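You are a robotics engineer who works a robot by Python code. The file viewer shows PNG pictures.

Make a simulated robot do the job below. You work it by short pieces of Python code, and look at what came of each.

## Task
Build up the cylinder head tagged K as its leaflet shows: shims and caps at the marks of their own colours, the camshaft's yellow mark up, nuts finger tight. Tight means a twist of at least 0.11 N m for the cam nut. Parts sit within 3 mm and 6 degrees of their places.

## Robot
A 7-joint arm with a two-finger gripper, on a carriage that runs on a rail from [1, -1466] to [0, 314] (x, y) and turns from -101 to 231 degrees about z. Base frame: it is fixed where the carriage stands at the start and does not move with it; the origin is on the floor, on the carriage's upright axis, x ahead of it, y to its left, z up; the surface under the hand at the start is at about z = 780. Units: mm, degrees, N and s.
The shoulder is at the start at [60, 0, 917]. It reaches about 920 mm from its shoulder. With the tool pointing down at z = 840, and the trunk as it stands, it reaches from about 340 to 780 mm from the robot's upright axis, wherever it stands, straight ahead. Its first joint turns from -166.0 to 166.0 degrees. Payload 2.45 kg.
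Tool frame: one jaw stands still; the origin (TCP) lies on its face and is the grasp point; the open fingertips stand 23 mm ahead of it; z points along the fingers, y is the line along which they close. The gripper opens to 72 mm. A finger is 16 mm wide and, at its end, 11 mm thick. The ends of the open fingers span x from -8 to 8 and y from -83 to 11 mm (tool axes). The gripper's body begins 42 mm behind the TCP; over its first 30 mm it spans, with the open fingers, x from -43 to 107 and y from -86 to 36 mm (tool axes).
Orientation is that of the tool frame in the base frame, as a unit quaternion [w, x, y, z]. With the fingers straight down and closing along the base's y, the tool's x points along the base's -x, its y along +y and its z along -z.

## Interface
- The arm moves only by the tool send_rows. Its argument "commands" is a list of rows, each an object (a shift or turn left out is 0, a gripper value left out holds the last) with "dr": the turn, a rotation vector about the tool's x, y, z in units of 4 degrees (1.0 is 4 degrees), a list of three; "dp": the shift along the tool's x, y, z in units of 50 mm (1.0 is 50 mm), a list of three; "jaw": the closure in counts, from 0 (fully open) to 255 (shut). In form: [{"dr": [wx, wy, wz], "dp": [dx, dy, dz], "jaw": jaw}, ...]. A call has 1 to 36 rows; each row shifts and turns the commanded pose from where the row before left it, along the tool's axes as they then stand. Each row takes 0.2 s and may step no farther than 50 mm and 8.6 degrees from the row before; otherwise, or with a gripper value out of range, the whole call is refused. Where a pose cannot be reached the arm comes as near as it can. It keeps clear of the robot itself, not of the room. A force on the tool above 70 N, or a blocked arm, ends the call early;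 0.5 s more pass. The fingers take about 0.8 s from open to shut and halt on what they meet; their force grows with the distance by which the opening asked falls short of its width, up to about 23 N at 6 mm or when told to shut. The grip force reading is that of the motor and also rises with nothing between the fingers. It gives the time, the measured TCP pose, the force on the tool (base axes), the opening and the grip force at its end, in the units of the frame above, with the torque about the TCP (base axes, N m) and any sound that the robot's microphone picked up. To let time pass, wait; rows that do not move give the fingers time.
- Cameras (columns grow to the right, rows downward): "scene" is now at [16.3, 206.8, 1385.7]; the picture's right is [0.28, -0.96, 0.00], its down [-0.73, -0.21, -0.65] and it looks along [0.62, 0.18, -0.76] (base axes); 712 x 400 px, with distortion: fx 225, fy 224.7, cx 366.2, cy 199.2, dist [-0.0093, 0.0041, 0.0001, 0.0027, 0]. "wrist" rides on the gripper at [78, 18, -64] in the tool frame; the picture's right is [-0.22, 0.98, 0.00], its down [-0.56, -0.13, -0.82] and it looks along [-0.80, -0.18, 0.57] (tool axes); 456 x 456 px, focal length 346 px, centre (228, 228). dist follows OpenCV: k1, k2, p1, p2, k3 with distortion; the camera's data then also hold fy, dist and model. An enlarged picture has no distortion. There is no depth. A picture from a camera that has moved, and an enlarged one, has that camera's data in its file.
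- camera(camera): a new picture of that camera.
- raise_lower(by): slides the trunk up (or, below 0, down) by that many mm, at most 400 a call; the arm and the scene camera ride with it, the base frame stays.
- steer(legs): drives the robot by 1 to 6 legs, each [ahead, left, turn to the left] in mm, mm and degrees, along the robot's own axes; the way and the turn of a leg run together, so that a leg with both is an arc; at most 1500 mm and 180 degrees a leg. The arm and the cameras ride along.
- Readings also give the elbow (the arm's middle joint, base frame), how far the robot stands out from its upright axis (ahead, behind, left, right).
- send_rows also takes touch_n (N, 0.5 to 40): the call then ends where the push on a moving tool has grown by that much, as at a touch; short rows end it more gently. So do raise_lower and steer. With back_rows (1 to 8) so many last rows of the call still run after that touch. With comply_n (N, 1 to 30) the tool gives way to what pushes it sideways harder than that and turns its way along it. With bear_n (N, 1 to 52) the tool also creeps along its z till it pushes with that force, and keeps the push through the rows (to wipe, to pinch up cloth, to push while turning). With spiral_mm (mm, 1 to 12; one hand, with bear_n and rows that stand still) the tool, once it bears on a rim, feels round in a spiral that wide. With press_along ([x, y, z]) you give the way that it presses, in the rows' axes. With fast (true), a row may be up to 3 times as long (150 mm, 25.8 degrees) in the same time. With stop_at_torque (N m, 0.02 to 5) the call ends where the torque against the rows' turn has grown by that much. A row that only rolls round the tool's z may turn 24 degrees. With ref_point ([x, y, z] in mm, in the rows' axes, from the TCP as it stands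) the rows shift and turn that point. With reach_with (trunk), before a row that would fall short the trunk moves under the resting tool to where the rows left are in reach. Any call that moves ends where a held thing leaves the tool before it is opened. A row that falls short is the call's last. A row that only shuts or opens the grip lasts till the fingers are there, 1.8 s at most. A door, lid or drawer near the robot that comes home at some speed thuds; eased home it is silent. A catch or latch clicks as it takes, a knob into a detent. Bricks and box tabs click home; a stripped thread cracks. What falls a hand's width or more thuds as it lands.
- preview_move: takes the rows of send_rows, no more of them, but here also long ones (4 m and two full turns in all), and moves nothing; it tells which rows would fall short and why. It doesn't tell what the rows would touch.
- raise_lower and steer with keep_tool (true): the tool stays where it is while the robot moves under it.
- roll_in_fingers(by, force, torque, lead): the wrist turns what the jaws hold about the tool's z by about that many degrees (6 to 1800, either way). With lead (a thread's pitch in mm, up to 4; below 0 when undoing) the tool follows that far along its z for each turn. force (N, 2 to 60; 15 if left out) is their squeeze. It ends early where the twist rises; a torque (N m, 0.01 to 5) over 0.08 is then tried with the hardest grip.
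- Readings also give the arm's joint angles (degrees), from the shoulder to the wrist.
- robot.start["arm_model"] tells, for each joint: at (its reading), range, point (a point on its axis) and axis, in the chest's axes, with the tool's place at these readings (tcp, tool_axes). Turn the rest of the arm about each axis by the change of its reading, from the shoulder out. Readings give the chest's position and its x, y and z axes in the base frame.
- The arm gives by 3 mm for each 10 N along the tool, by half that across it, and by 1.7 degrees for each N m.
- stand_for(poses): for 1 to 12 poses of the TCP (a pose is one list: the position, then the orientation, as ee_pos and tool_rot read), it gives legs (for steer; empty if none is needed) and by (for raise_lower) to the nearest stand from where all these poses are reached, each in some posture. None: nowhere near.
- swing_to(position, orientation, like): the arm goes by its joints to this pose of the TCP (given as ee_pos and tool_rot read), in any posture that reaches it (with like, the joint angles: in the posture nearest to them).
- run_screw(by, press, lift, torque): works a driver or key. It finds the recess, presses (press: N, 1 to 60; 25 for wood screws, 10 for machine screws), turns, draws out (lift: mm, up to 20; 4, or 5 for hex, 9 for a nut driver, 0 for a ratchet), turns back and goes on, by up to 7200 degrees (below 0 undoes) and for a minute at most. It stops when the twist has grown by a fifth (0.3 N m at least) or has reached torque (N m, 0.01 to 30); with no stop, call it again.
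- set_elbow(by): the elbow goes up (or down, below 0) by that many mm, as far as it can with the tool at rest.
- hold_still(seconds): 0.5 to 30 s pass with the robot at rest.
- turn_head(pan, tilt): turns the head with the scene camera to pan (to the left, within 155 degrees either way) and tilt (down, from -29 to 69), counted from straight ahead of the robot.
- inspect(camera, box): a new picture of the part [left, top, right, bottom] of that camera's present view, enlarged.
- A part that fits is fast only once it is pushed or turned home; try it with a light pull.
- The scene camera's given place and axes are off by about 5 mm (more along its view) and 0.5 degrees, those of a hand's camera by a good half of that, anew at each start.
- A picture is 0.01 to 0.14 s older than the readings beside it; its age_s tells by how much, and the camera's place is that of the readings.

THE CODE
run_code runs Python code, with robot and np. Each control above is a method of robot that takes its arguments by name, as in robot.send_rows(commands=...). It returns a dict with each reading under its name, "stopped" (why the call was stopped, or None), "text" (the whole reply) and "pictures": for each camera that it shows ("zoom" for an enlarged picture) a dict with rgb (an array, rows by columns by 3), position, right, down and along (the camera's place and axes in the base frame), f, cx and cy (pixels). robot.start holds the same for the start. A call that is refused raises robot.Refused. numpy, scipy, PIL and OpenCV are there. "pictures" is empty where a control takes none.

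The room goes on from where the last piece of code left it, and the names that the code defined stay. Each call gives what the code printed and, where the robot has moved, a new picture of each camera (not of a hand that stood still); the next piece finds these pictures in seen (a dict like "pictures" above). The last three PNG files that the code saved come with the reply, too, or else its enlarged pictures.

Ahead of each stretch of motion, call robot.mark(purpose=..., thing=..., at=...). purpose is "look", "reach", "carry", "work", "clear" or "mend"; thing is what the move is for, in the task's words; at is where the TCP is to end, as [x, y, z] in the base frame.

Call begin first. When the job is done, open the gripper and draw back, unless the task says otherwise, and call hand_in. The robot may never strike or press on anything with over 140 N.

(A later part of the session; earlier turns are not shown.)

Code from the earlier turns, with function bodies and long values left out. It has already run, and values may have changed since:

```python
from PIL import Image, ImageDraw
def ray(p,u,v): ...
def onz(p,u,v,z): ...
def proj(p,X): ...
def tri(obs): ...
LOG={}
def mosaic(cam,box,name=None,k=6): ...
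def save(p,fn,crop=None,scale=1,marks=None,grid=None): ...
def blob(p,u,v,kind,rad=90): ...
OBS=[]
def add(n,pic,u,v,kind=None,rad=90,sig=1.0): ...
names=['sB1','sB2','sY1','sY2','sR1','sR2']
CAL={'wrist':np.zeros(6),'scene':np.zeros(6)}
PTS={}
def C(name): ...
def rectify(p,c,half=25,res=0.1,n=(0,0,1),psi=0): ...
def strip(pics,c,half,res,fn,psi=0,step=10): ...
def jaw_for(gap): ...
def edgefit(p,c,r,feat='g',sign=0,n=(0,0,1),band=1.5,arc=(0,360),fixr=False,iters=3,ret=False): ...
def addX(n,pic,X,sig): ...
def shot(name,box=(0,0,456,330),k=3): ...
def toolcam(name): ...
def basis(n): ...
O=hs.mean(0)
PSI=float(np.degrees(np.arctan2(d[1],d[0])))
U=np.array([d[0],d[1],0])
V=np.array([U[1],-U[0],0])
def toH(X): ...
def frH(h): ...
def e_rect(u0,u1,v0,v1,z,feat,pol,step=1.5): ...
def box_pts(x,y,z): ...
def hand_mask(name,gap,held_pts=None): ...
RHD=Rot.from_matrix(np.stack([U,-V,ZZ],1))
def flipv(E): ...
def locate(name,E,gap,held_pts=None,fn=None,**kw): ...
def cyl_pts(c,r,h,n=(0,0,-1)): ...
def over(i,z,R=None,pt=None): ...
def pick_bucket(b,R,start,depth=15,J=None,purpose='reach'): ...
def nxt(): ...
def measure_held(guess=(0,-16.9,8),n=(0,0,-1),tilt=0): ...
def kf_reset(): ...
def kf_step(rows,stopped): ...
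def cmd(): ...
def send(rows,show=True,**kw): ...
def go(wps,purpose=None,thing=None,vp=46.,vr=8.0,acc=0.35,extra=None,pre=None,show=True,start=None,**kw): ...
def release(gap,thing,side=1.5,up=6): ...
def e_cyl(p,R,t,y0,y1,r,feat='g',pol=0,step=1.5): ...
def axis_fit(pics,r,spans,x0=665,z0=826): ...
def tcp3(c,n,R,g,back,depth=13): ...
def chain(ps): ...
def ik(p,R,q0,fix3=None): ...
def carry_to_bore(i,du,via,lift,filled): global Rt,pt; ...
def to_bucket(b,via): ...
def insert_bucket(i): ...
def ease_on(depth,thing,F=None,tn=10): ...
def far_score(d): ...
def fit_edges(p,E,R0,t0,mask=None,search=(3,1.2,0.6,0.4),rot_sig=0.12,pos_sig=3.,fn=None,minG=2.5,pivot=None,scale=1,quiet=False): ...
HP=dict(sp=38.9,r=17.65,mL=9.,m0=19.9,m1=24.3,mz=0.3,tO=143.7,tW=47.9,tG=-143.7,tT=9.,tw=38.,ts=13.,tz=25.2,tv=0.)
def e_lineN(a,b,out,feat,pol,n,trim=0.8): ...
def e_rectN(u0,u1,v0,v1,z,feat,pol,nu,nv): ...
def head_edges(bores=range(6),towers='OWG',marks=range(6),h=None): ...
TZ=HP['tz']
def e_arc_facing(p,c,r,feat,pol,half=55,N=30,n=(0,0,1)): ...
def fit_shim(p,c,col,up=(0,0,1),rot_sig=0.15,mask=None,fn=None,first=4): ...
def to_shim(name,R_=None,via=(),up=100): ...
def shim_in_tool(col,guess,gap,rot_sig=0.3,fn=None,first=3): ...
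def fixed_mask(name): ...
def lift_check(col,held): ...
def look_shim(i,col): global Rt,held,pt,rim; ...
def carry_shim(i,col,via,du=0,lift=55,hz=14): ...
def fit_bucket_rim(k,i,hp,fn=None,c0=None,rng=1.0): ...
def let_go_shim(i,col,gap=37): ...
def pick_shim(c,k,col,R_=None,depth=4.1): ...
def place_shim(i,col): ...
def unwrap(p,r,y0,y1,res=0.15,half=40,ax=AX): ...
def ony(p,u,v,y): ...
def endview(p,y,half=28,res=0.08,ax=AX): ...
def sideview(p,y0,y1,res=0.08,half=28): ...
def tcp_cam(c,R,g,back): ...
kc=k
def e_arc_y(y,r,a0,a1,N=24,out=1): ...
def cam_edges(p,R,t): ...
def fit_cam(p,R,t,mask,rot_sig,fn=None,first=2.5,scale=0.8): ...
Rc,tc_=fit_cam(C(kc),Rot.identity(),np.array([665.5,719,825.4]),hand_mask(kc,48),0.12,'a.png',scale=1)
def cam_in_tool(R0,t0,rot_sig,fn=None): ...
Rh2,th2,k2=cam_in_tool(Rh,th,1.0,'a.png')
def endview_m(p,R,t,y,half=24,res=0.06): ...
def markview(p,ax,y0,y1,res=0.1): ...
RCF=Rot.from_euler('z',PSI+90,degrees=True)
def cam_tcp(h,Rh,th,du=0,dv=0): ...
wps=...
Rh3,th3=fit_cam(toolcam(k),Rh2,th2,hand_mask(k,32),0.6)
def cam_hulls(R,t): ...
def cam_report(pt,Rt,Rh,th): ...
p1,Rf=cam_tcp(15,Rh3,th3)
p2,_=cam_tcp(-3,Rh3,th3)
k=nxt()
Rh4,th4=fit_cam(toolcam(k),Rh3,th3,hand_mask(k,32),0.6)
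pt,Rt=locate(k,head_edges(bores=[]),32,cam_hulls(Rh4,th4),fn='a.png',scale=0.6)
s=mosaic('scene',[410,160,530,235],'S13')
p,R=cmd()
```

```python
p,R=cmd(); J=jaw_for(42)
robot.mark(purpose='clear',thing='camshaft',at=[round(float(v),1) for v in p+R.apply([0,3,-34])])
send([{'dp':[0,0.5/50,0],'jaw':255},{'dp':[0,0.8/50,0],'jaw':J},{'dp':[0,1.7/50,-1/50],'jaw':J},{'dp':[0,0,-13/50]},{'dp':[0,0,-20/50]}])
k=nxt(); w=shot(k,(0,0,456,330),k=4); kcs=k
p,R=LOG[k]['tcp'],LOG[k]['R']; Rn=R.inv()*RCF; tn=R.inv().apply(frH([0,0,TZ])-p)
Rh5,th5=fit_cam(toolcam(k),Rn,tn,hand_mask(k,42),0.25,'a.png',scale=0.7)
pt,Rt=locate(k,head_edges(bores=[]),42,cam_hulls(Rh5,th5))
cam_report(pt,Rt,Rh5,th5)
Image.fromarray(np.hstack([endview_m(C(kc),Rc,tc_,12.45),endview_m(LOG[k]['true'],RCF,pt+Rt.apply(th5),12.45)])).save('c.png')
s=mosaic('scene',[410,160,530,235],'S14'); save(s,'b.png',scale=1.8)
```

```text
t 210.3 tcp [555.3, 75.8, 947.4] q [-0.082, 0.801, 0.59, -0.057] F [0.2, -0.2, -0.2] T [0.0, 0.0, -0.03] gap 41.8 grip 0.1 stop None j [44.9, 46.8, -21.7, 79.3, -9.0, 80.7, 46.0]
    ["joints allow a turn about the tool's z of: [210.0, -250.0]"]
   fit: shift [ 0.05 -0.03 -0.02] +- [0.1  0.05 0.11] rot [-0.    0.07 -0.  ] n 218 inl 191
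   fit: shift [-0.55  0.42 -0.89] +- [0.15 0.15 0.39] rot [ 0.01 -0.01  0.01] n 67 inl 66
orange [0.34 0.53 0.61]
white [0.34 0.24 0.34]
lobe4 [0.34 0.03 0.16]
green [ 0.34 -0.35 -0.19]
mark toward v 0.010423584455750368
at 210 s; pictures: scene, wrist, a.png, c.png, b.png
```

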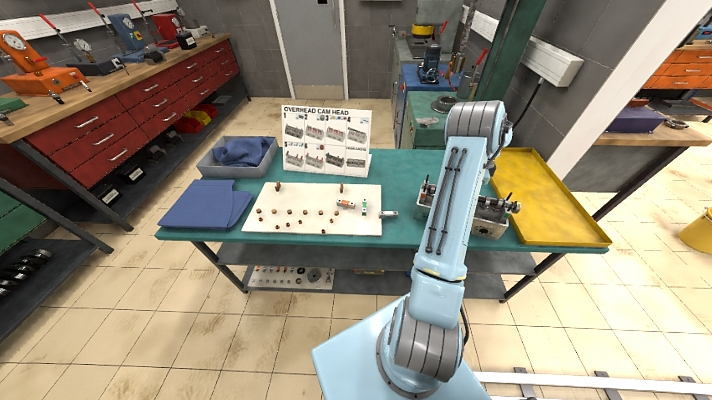

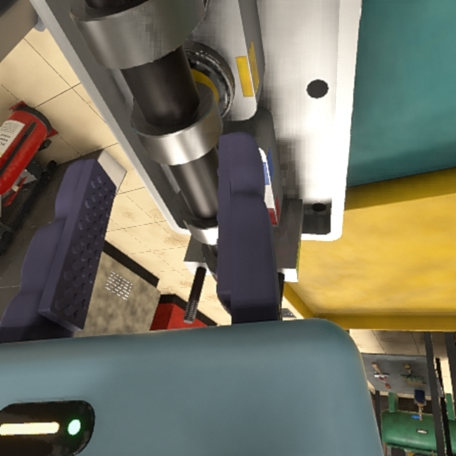

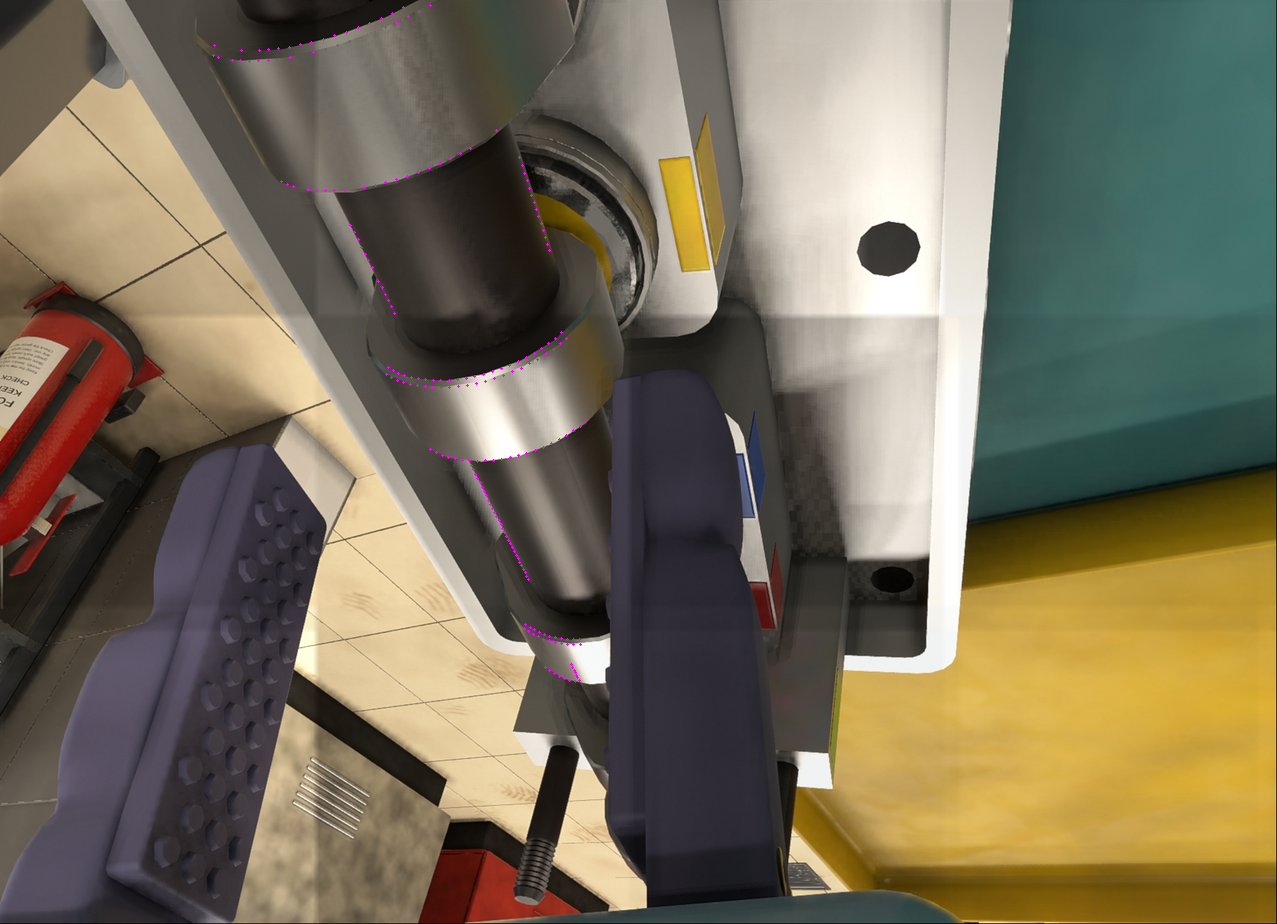

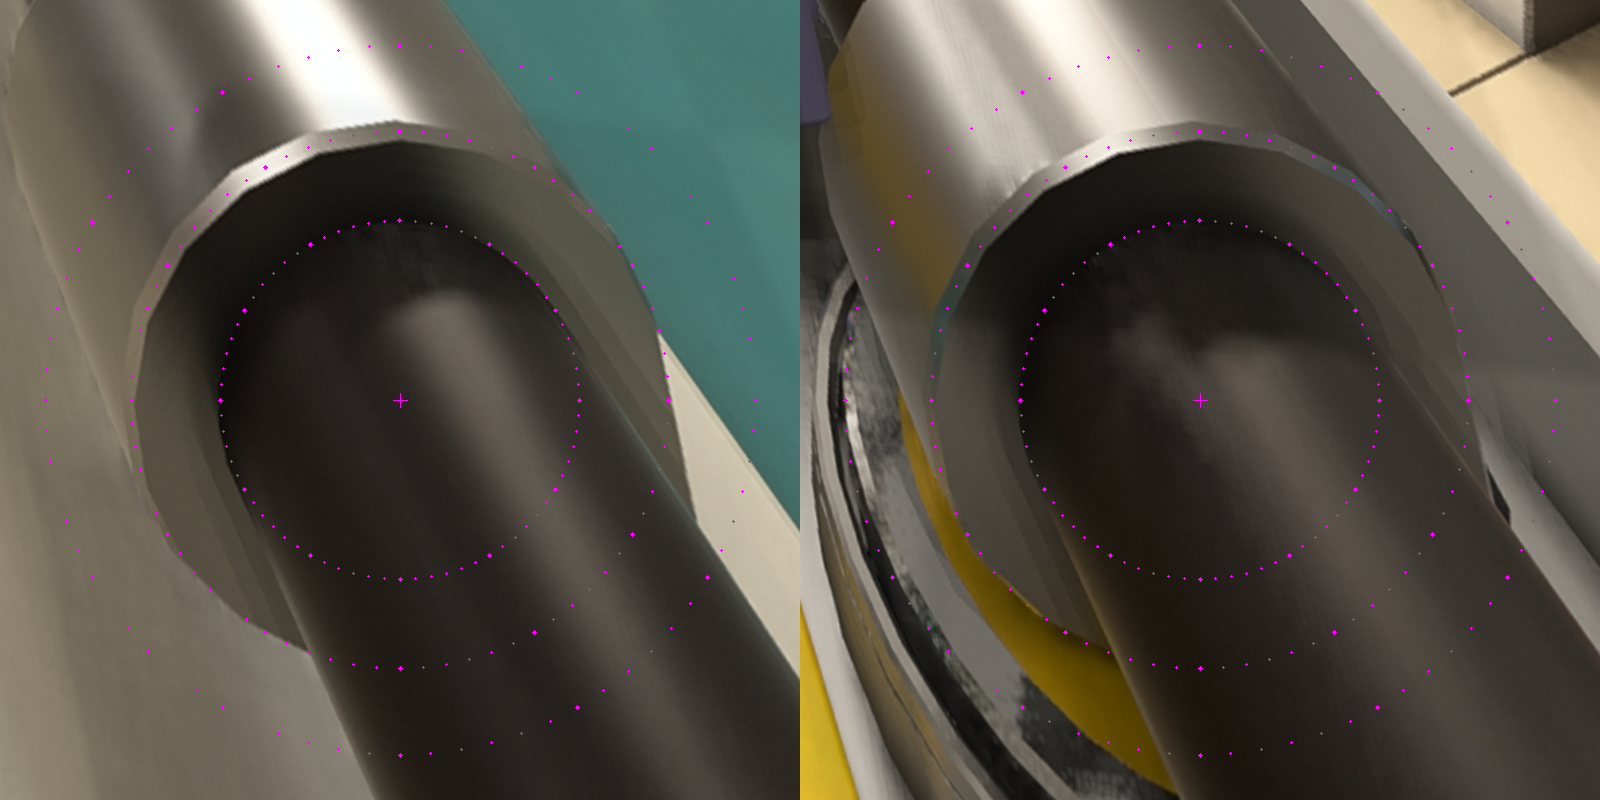

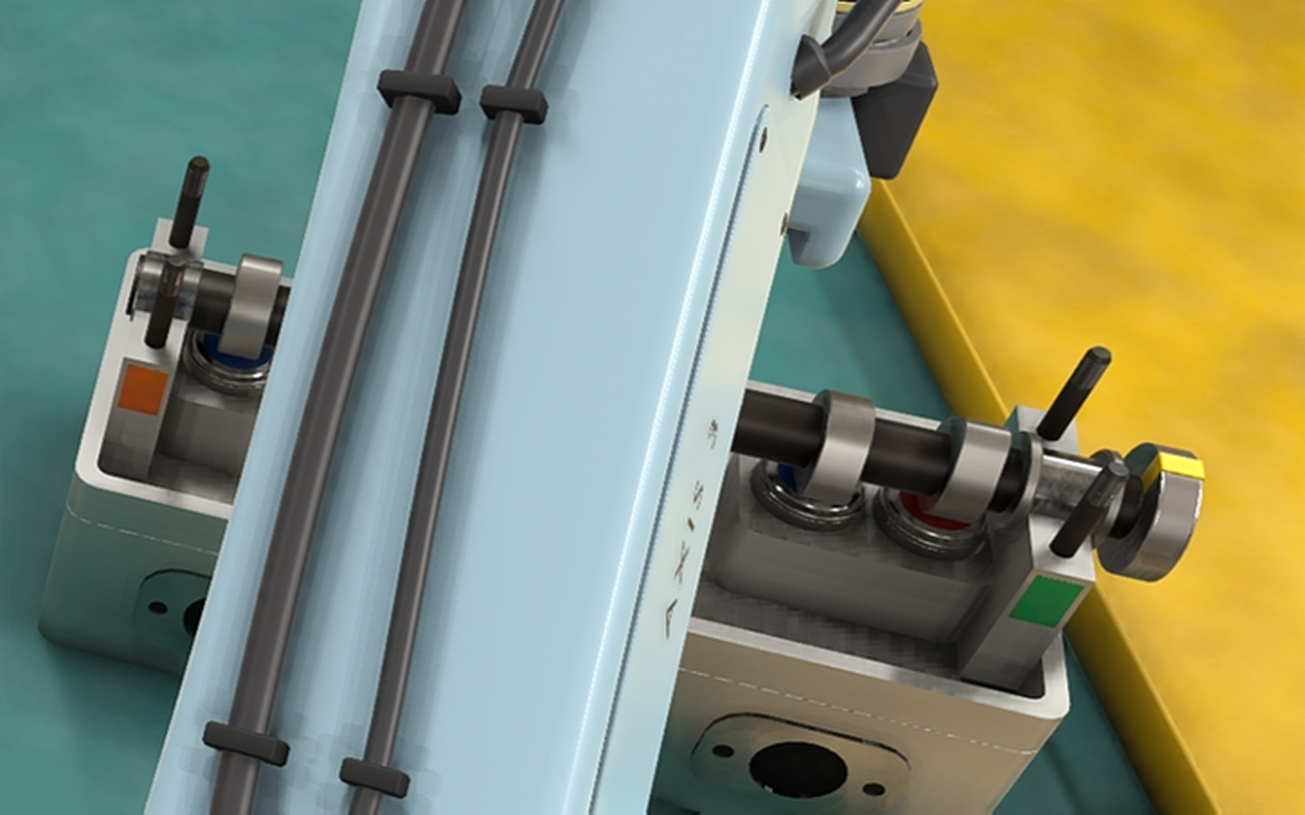

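```python
S4=C('S4mat')
for n,(u,v) in dict(cO1=(883,298),cO2=(987,320),cG1=(1096,292),cG2=(1091,369),cW1=(1245,393),cW2=(1354,395)).items():
    u,v,_=blob(S4,u/1.3,v/1.3,'d',14); add(n,'S4mat',u,v,sig=0.6)
for n in names:
    c,r,q=edgefit(S4,PTS[n],12,n[1].lower(),-1,band=3); addX(n,'S4mat',c,0.4)
Wq=LOG['W12']['true']
for n in ('cO1','cO2','cG1','cG2','cW1','cW2'):
    obs=[(C(o[1]),o[2],o[3]) for o in OBS if o[0]==n]; print(n,tri(obs),onz(S4,*[o[2:4] for o in OBS if o[0]==n and o[1]=='S4mat'][0],814.7))
Wq=C('W29'); 
strip([C('W1m'),S4],(572,547,814.7),(50,16),0.07,'a.png',psi=75.5-90,step=5)
```

```text
cO1 (array([578.71, 573.53, 814.95]), [0.3, 0.4, 0.1, 0.1]) [578.97 573.67 814.7 ]
cO2 (array([565.17, 521.17, 814.98]), [0.1, 0.2, 0.1]) [565.61 521.28 814.7 ]
cG1 (array([587.85, 469.6 , 814.46]), [0.2, 0.2, 0.2]) [587.3  469.51 814.7 ]
cG2 (array([533.4 , 469.53, 814.41]), [0.0, 0.0]) [533.11 469.51 814.7 ]
cW1 (array([520.44, 397.34, 813.93]), [0.1, 0.1, 0.1]) [519.55 397.39 814.7 ]
cW2 (array([529.6 , 344.86, 805.73]), [0.1, 0.3, 0.2]) [520.35 346.32 814.7 ]
at 210 s; pictures: a.png
```

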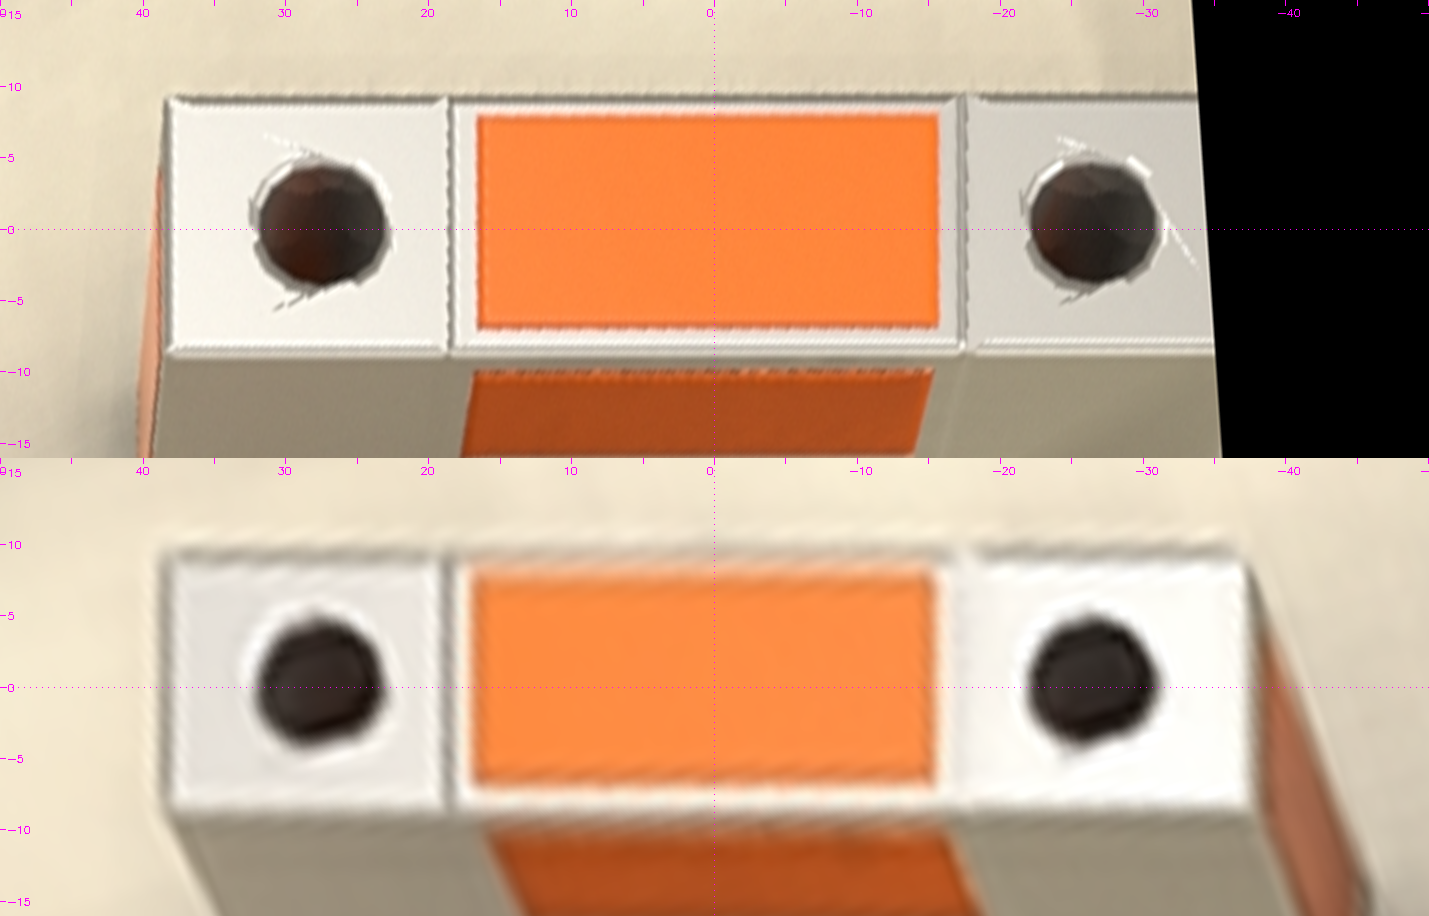

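```python
r=robot.camera(camera='scene'); p=r['pictures']['scene']
from PIL import Image
Image.fromarray(p['rgb']).resize((1424,800),Image.LANCZOS).save('sc.png')
save(LOG['Lf'],'lf.png')
save(LOG['S4mat'],'s4.png')
```

```text
at 210 s; pictures: sc.png, lf.png, s4.png
```

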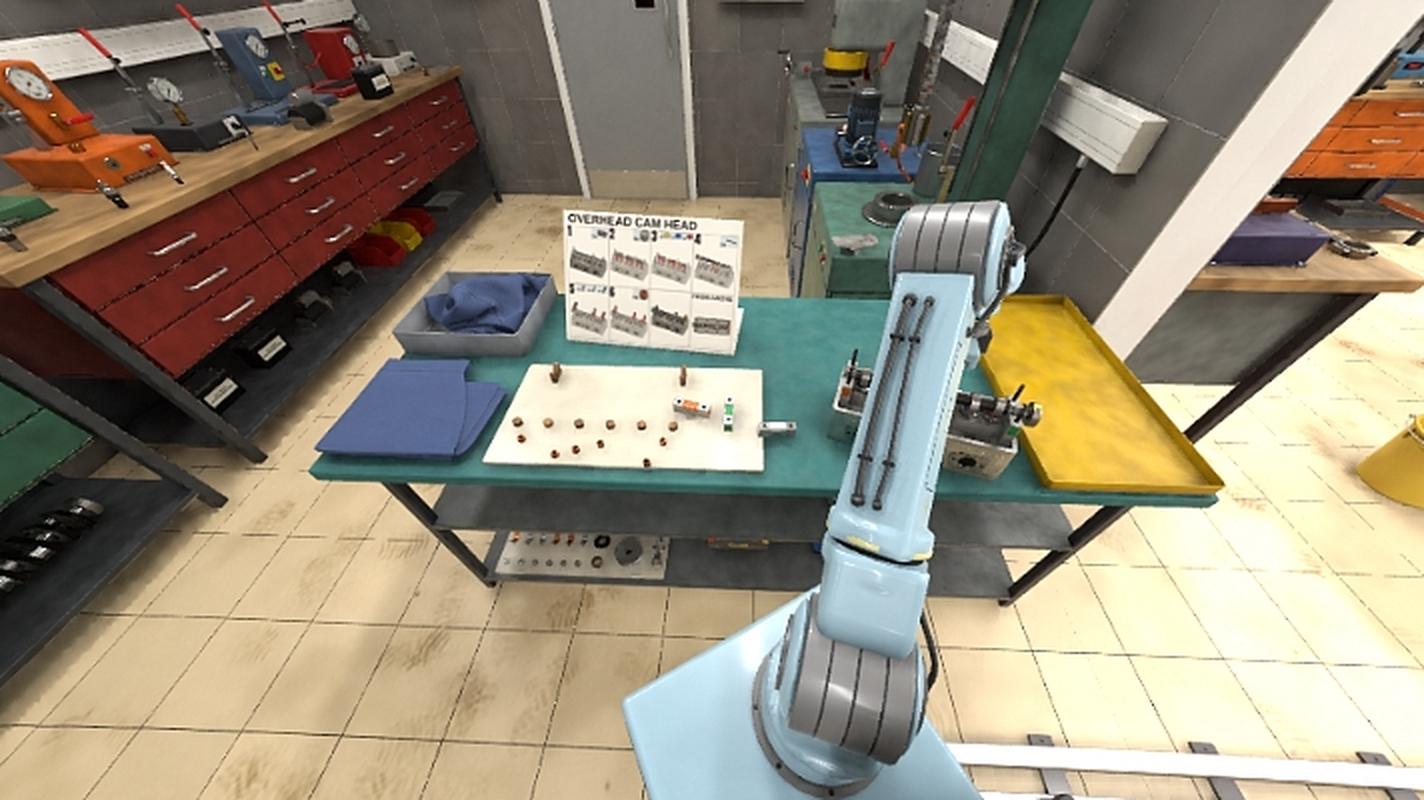

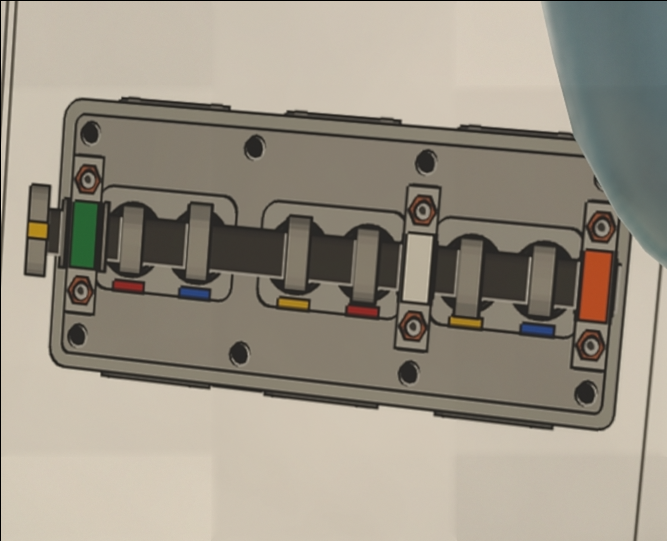

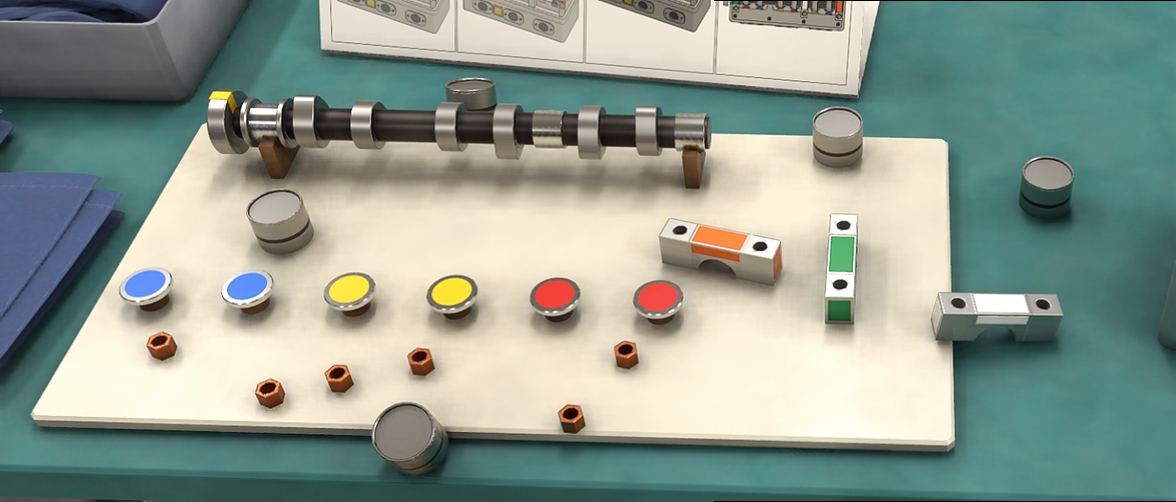

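```python
p=mosaic('scene',[278,100,378,182],'S15'); save(p,'lf2.png',scale=2)
p=mosaic('scene',[325,190,405,228],'S16'); save(p,'caps.png',scale=3)
```

```text
at 210 s; pictures: lf2.png
```

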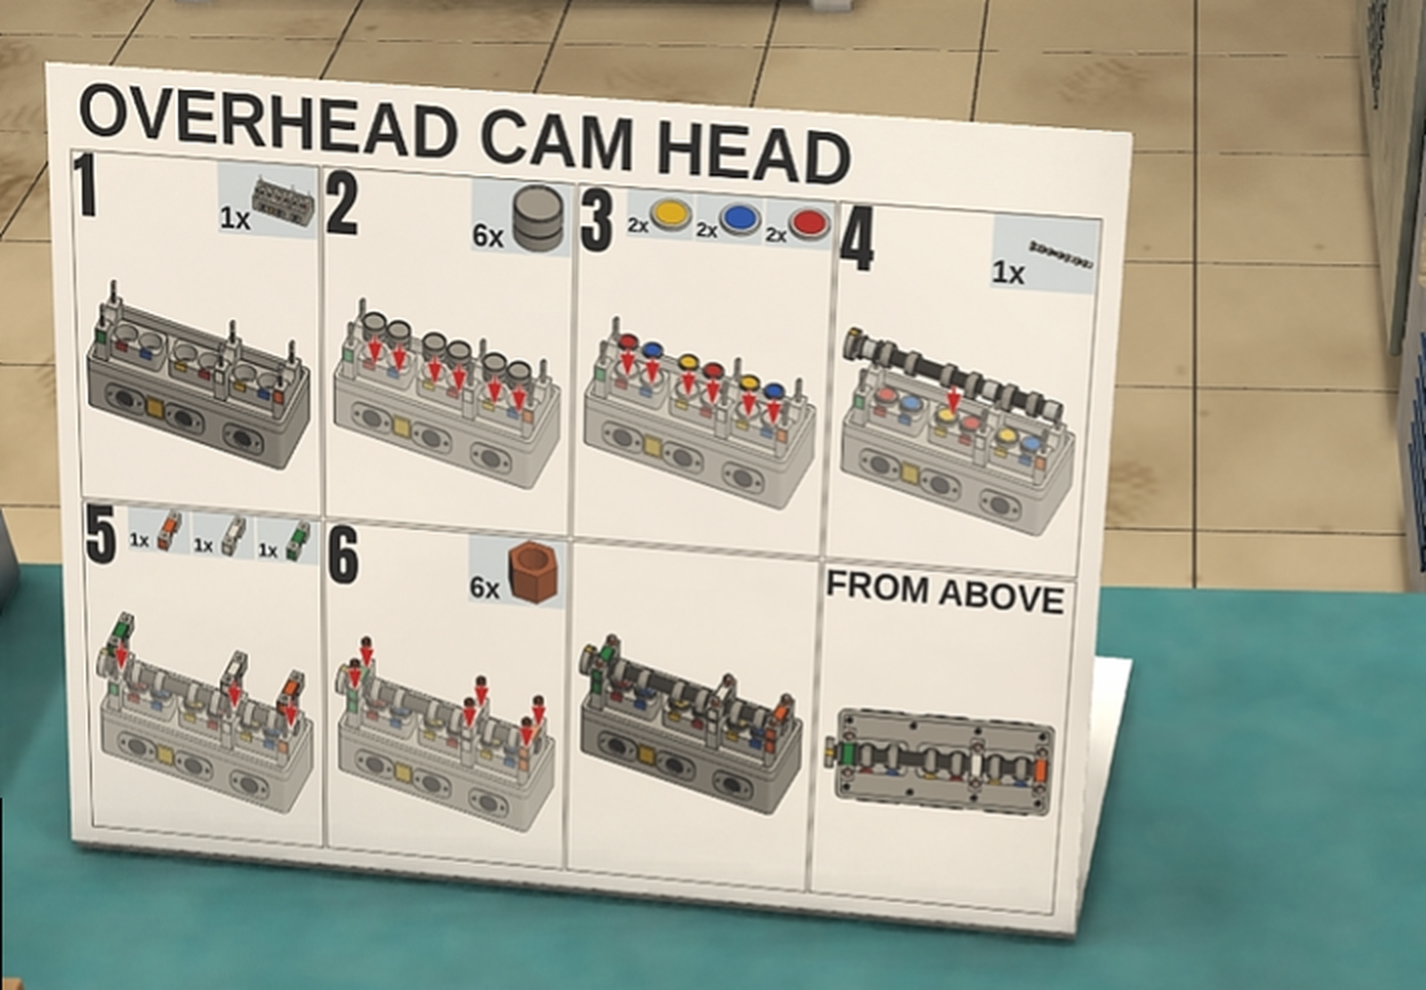

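```python
import os; print(os.getcwd(), LOG['S16']['rgb'].shape)
save(LOG['S16'],'caps_b.png',scale=2)
p=mosaic('scene',[278,138,330,176],'S17'); save(p,'lf3.png',scale=3)
print(CAL, HP, RHD.as_rotvec(degrees=True), O)
```

```text
/workdir/runs/start0 (399, 713, 3)
{'wrist': array([ 0.68, -0.16, -0.93, -0.02,  0.25,  0.33]), 'scene': array([-0.5 , -4.09,  2.67, -0.26,  0.21,  0.12])} {'sp': 38.906747683567936, 'r': 17.70236747415221, 'mL': 8.934408612163509, 'm0': 20.026296199299964, 'm1': 24.414832330916067, 'mz': 0.12252326819058326, 'tO': 143.71469404214395, 'tW': 47.89803402643718, 'tG': -143.70889055718493, 'tT': 9.015579625747632, 'tw': 37.95826936373677, 'ts': 13.243889931189216, 'tz': 25.71665585584235, 'tv': 0.011885218637140371} [-0.    0.   72.81] [534.51 101.57 880.78]
at 210 s; pictures: caps_b.png
```

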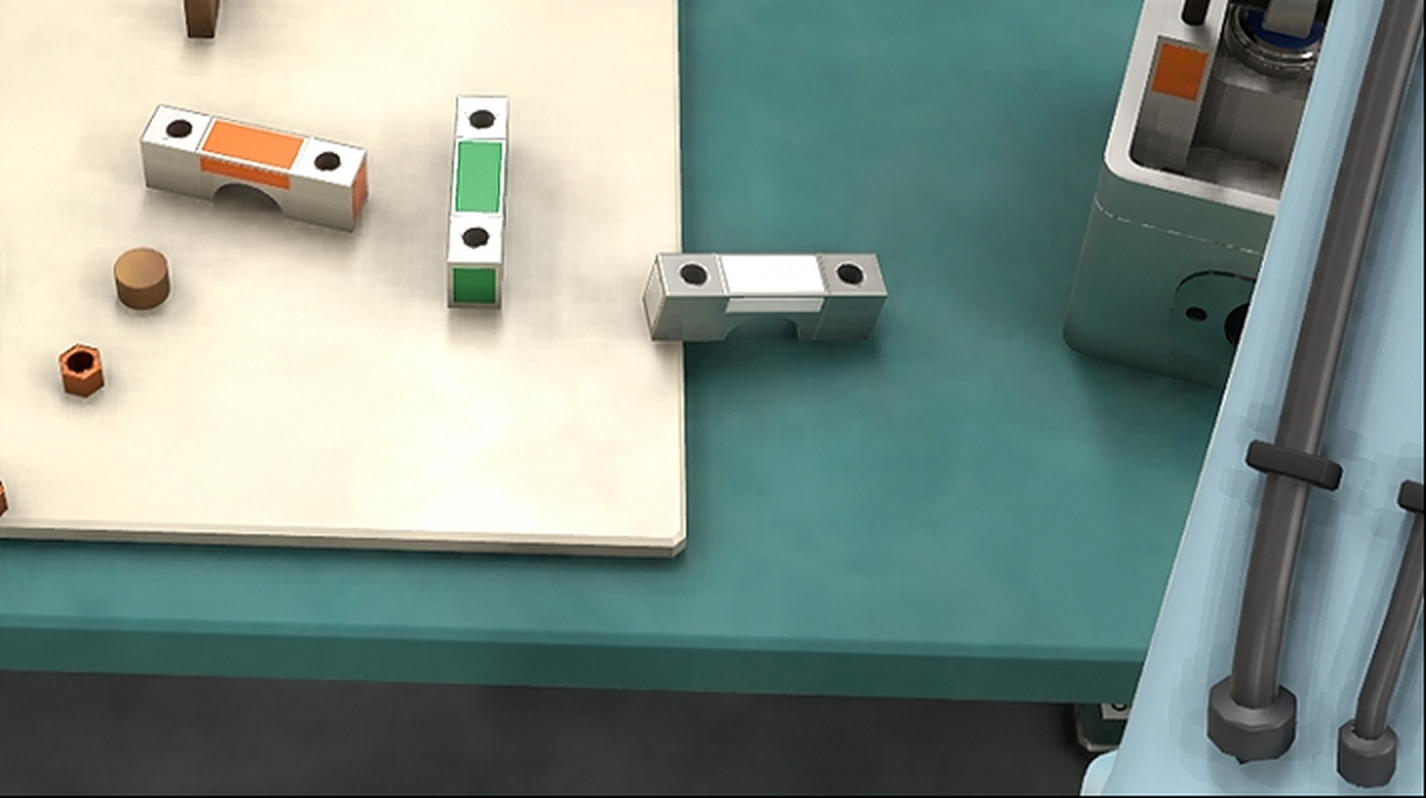

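```python
for k in LOG:
    if 'true' in LOG[k]:
        W=LOG[k]['true']; print(k,np.round(toH(W['position']),0),'view az',round(np.degrees(np.arctan2(W['along'][1],W['along'][0]))-PSI),W['rgb'].shape)
```

```text
W7 [-152.  -37.  120.] view az -13 (1321, 1361, 3)
W8 [-154.  -37.  112.] view az -12 (1321, 1361, 3)
W12 [ 35. -34. 123.] view az -12 (1321, 1361, 3)
W16 [ 16. -10. 158.] view az -122 (1321, 1825, 3)
W17 [ 16.  -5. 126.] view az -127 (991, 1369, 3)
W20 [-62. -37. 123.] view az -12 (1321, 1361, 3)
W21 [-61. -36.  97.] view az -12 (1321, 1361, 3)
W22 [-60. -35.  96.] view az -12 (1981, 2041, 3)
W25 [ -1. -36. 126.] view az -12 (1321, 1361, 3)
W28 [-190.  -37.  125.] view az -12 (1321, 1361, 3)
W33 [-61. -33. 109.] view az -12 (1654, 1704, 3)
W34 [-59. -33.  97.] view az -12 (1654, 1704, 3)
W35 [-59. -35. 102.] view az -13 (1654, 1704, 3)
W38 [-193.  -35.  109.] view az -13 (1654, 1704, 3)
W39 [-195.  -35.  102.] view az -12 (1654, 1704, 3)
W42 [-98. -33. 108.] view az -12 (1654, 1704, 3)
W43 [-100.  -36.  102.] view az -12 (1654, 1704, 3)
W46 [ -1. -34. 107.] view az -12 (1654, 1704, 3)
W47 [ -4. -35. 103.] view az -12 (1654, 1704, 3)
W50 [-156.  -35.  107.] view az -12 (1654, 1704, 3)
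W51 [-157.  -34.  103.] view az -12 (1654, 1704, 3)
W54 [ 35. -34. 109.] view az -13 (1654, 1704, 3)
W55 [ 37. -36. 103.] view az -13 (1654, 1704, 3)
W59 [ 60.  50. 125.] view az -199 (1321, 1825, 3)
W60 [60. 50. 95.] view az -200 (1321, 1825, 3)
W61 [ 60.  58. 126.] view az -200 (1321, 1825, 3)
at 210 s; pictures: none, as the robot has not moved
```

```python
save(LOG['W16']['true'],'a1.png',scale=0.7)
save(LOG['W61']['true'],'a2.png',scale=0.7)
save(LOG['W28']['true'],'a3.png',scale=0.7)
```

```text
at 210 s; pictures: a1.png, a2.png, a3.png
```

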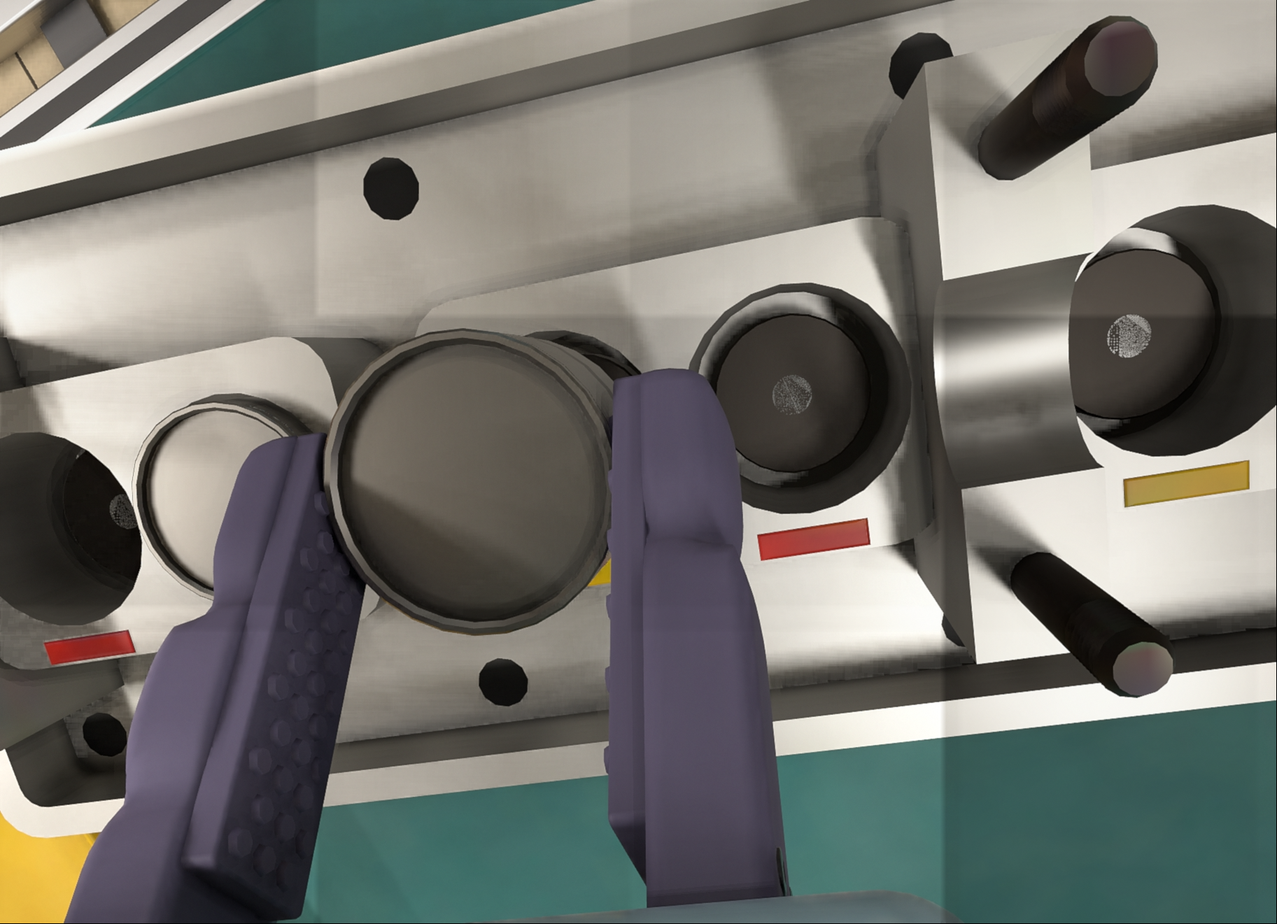

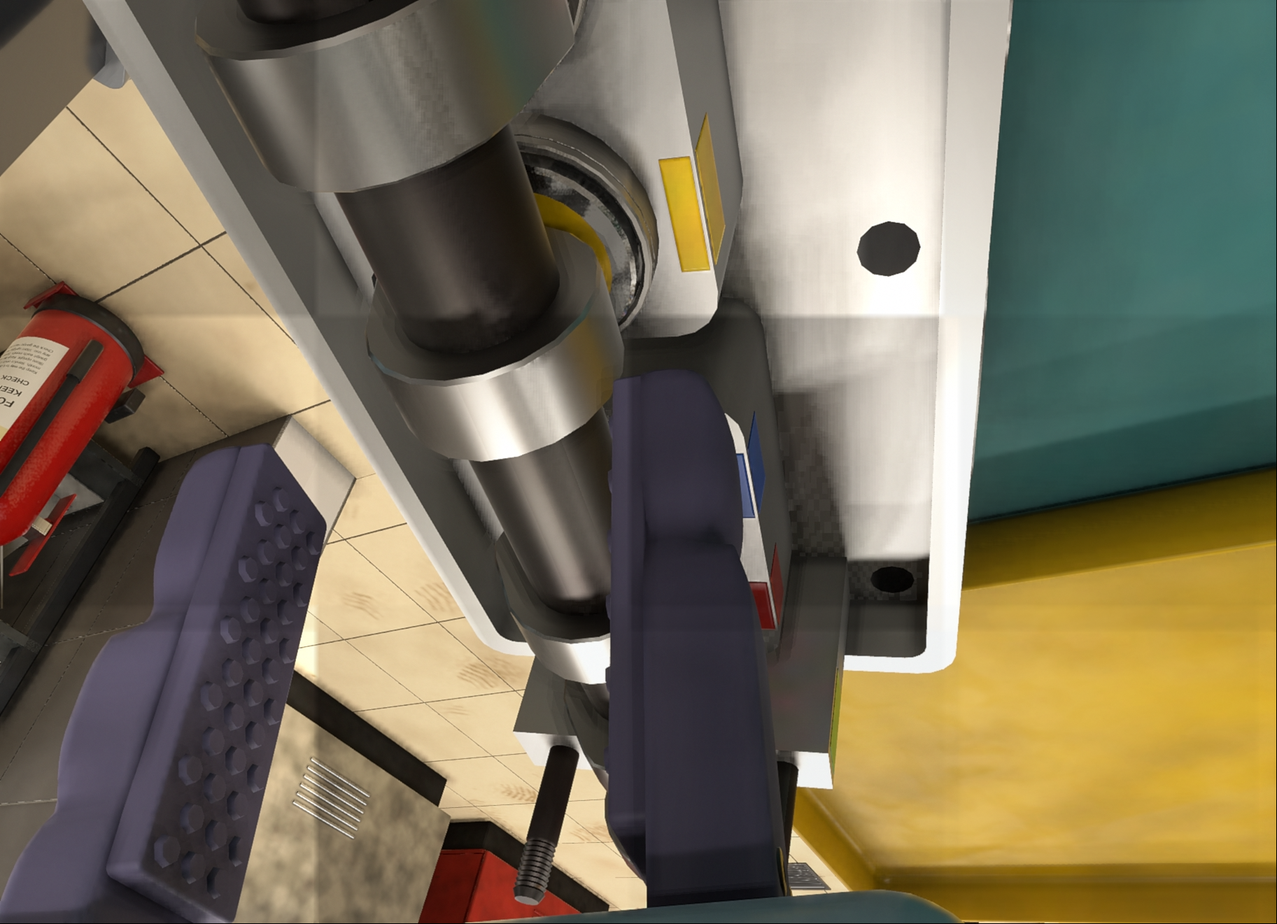

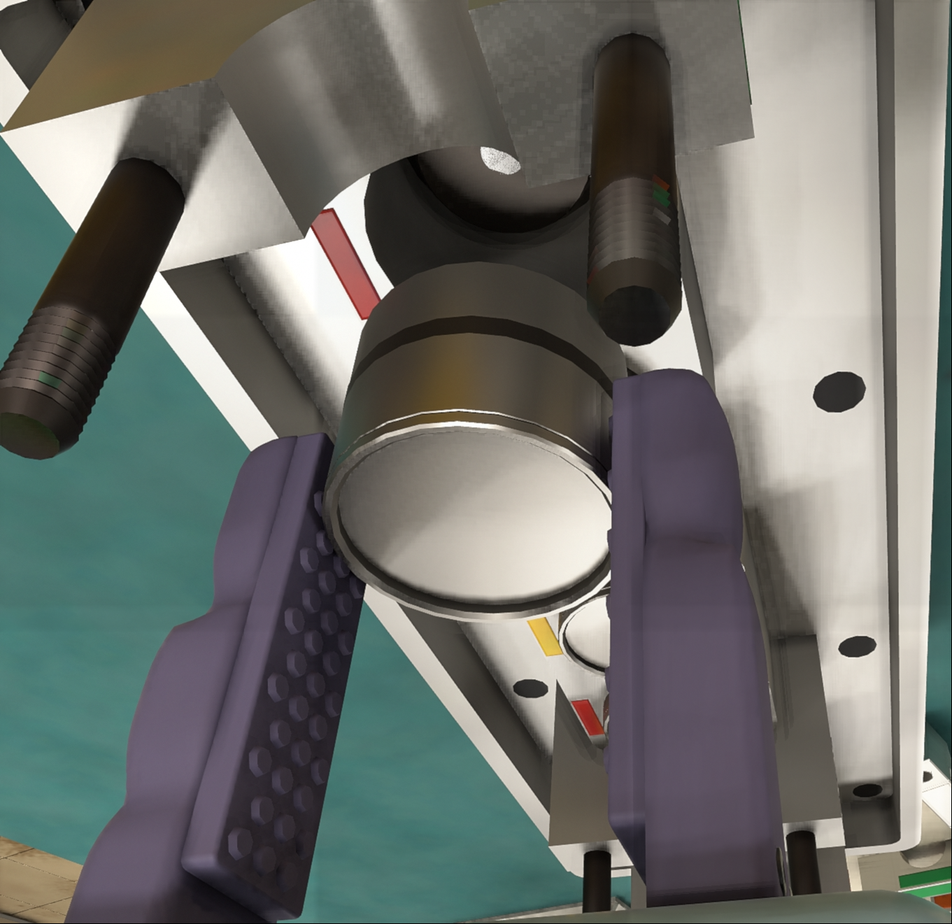

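```python
T=lambda k:LOG[k]['true']; s=1/0.7
def tr(*o):
    X,e=tri([(T(k),u*s,v*s) for k,u,v in o]); return np.round(toH(X),2),e
print('far -48',tr(('W16',503,682),('W61',888,248),('W28',839,391)))
print('far -144',tr(('W16',104,735),('W61',892,579)))
X=tr(('W16',503,682),('W61',888,248),('W28',839,391))[0]; zf=O[2]+X[2]
for k,u,v in [('W28',857,646),('W28',867,790),('W28',530,688),('W16',391,188)]: print(k,toH(onz(T(k),u*s,v*s,zf)))
# rim: intersect picture lines with planes
def line_vz(obs):
    A=[];b=[]
    for k,u,v in obs:
        o,d=ray(T(k),u*s,v*s); o=toH(o); d=np.array([d@U,d@V,d[2]]); n=np.array([d[2],-d[1]]); n/=np.linalg.norm(n); A.append(n); b.append(n@o[1:])
    x,res,_,_=np.linalg.lstsq(np.array(A),np.array(b),rcond=None); return x,np.array(A)@x-b
print('rim outer far',line_vz([('W16',400,798),('W16',1200,711),('W61',1000,120),('W61',970,500)]))
print('rim inner far',line_vz([('W16',400,761),('W16',1200,681),('W61',945,120),('W61',931,500)]))
# stud tips
for k,u,v,uu,vv in [('W16',1120,57,47.9,-27),('W16',1142,669,47.9,27),('W28',635,315,-143.7,27),('W28',27,436,-143.7,-27),('W61',529,898,-143.7,-27)]:
    o,d=ray(T(k),u*s,v*s); c=frH([uu,vv,0]); t=((c-o)[:2]@d[:2])/(d[:2]@d[:2]); print(k,toH(o+t*d))
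```

```text
far -48 (array([-46.92,  14.67, -19.34]), [29.8, 34.9, 63.5])
far -144 (array([-144.46,   48.86,  -30.55]), [0.2, 0.2])
W28 [ 31.66 -48.05 -19.34]
W28 [121.33 -48.04 -19.34]
W28 [ 31.56  43.14 -19.34]
W16 [-44.35 -46.88 -19.34]
rim outer far (array([ 64.96, -12.11]), array([-0.22,  0.22, -0.14,  0.14]))
rim inner far (array([ 57.6 , -10.67]), array([-1.32,  1.27,  0.02,  0.03]))
W16 [ 47.81 -27.17  63.71]
W16 [47.97 26.94 62.87]
W28 [-132.51  -24.29   47.48]
W28 [-169.33   -8.6    97.96]
W61 [-143.83  -26.7    62.82]
at 210 s; pictures: none, as the robot has not moved
```

```python
print('far -48',tr(('W16',503,682),('W61',888,248)))
print('near -48',tr(('W16',391,188),('W28',839,391)))
for k,u,v,uu,vv in [('W28',635,315,-143.7,-27),('W28',27,436,-143.7,27)]:
    o,d=ray(T(k),u*s,v*s); c=frH([uu,vv,0]); t=((c-o)[:2]@d[:2])/(d[:2]@d[:2]); print(k,toH(o+t*d))
def refit_circle(ks,c,r,sign,feat='g'):
    obs=[];rs=[]
    for k in ks:
        cc,rr,q=edgefit(T(k),frH(c),r,feat,sign,band=1.2); uv=proj(T(k),cc[None])[0]; obs.append((T(k),*uv)); rs.append((rr,q))
    X,e=tri(obs); return np.round(toH(X),2),e,rs
print(refit_circle(['W16','W61','W17','W59'],[-47.9,49,-30.6],4.5,+1))
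print(refit_circle(['W16','W28','W17'],[-47.9,-49,-30.6],4.5,+1))
for k,c in [('W16',[47.9,-27,62.9]),('W16',[47.9,27,62.9]),('W28',[-143.7,27,62.9])]:
    cc,rr,q=edgefit(T(k),frH(c),2.7,'g',0,band=0.8); print(k,toH(cc),rr,q)
ims=[rectify(T(k),frH([0,0,-12.1]),(190,90),0.25,psi=PSI-90) for k in ('W16','W61')]
save(np.vstack(ims),'a4.png',scale=0.9)
```

```text
far -48 (array([-48.21,  48.81, -30.6 ]), [0.1, 0.1])
near -48 (array([-48.04, -48.98, -30.16]), [0.1, 0.1])
W28 [-143.76  -26.74   62.86]
W28 [-143.75   27.04   63.11]
(array([-47.84,  48.86, -29.81]), [0.2, 0.1, 0.3, 0.0], [(5.36, 1.0), (5.39, 1.0), (5.34, 1.0), (5.4, 1.0)])
(array([-47.8 , -48.85, -29.94]), [0.2, 0.2, 0.2], [(5.35, 1.0), (5.42, 1.0), (5.34, 1.0)])
W16 [ 48.17 -27.21  62.9 ] 2.86 0.77
W16 [48.08 27.   62.9 ] 2.78 0.89
W28 [-143.54   27.57   62.9 ] 2.76 0.52
at 210 s; pictures: a4.png
```

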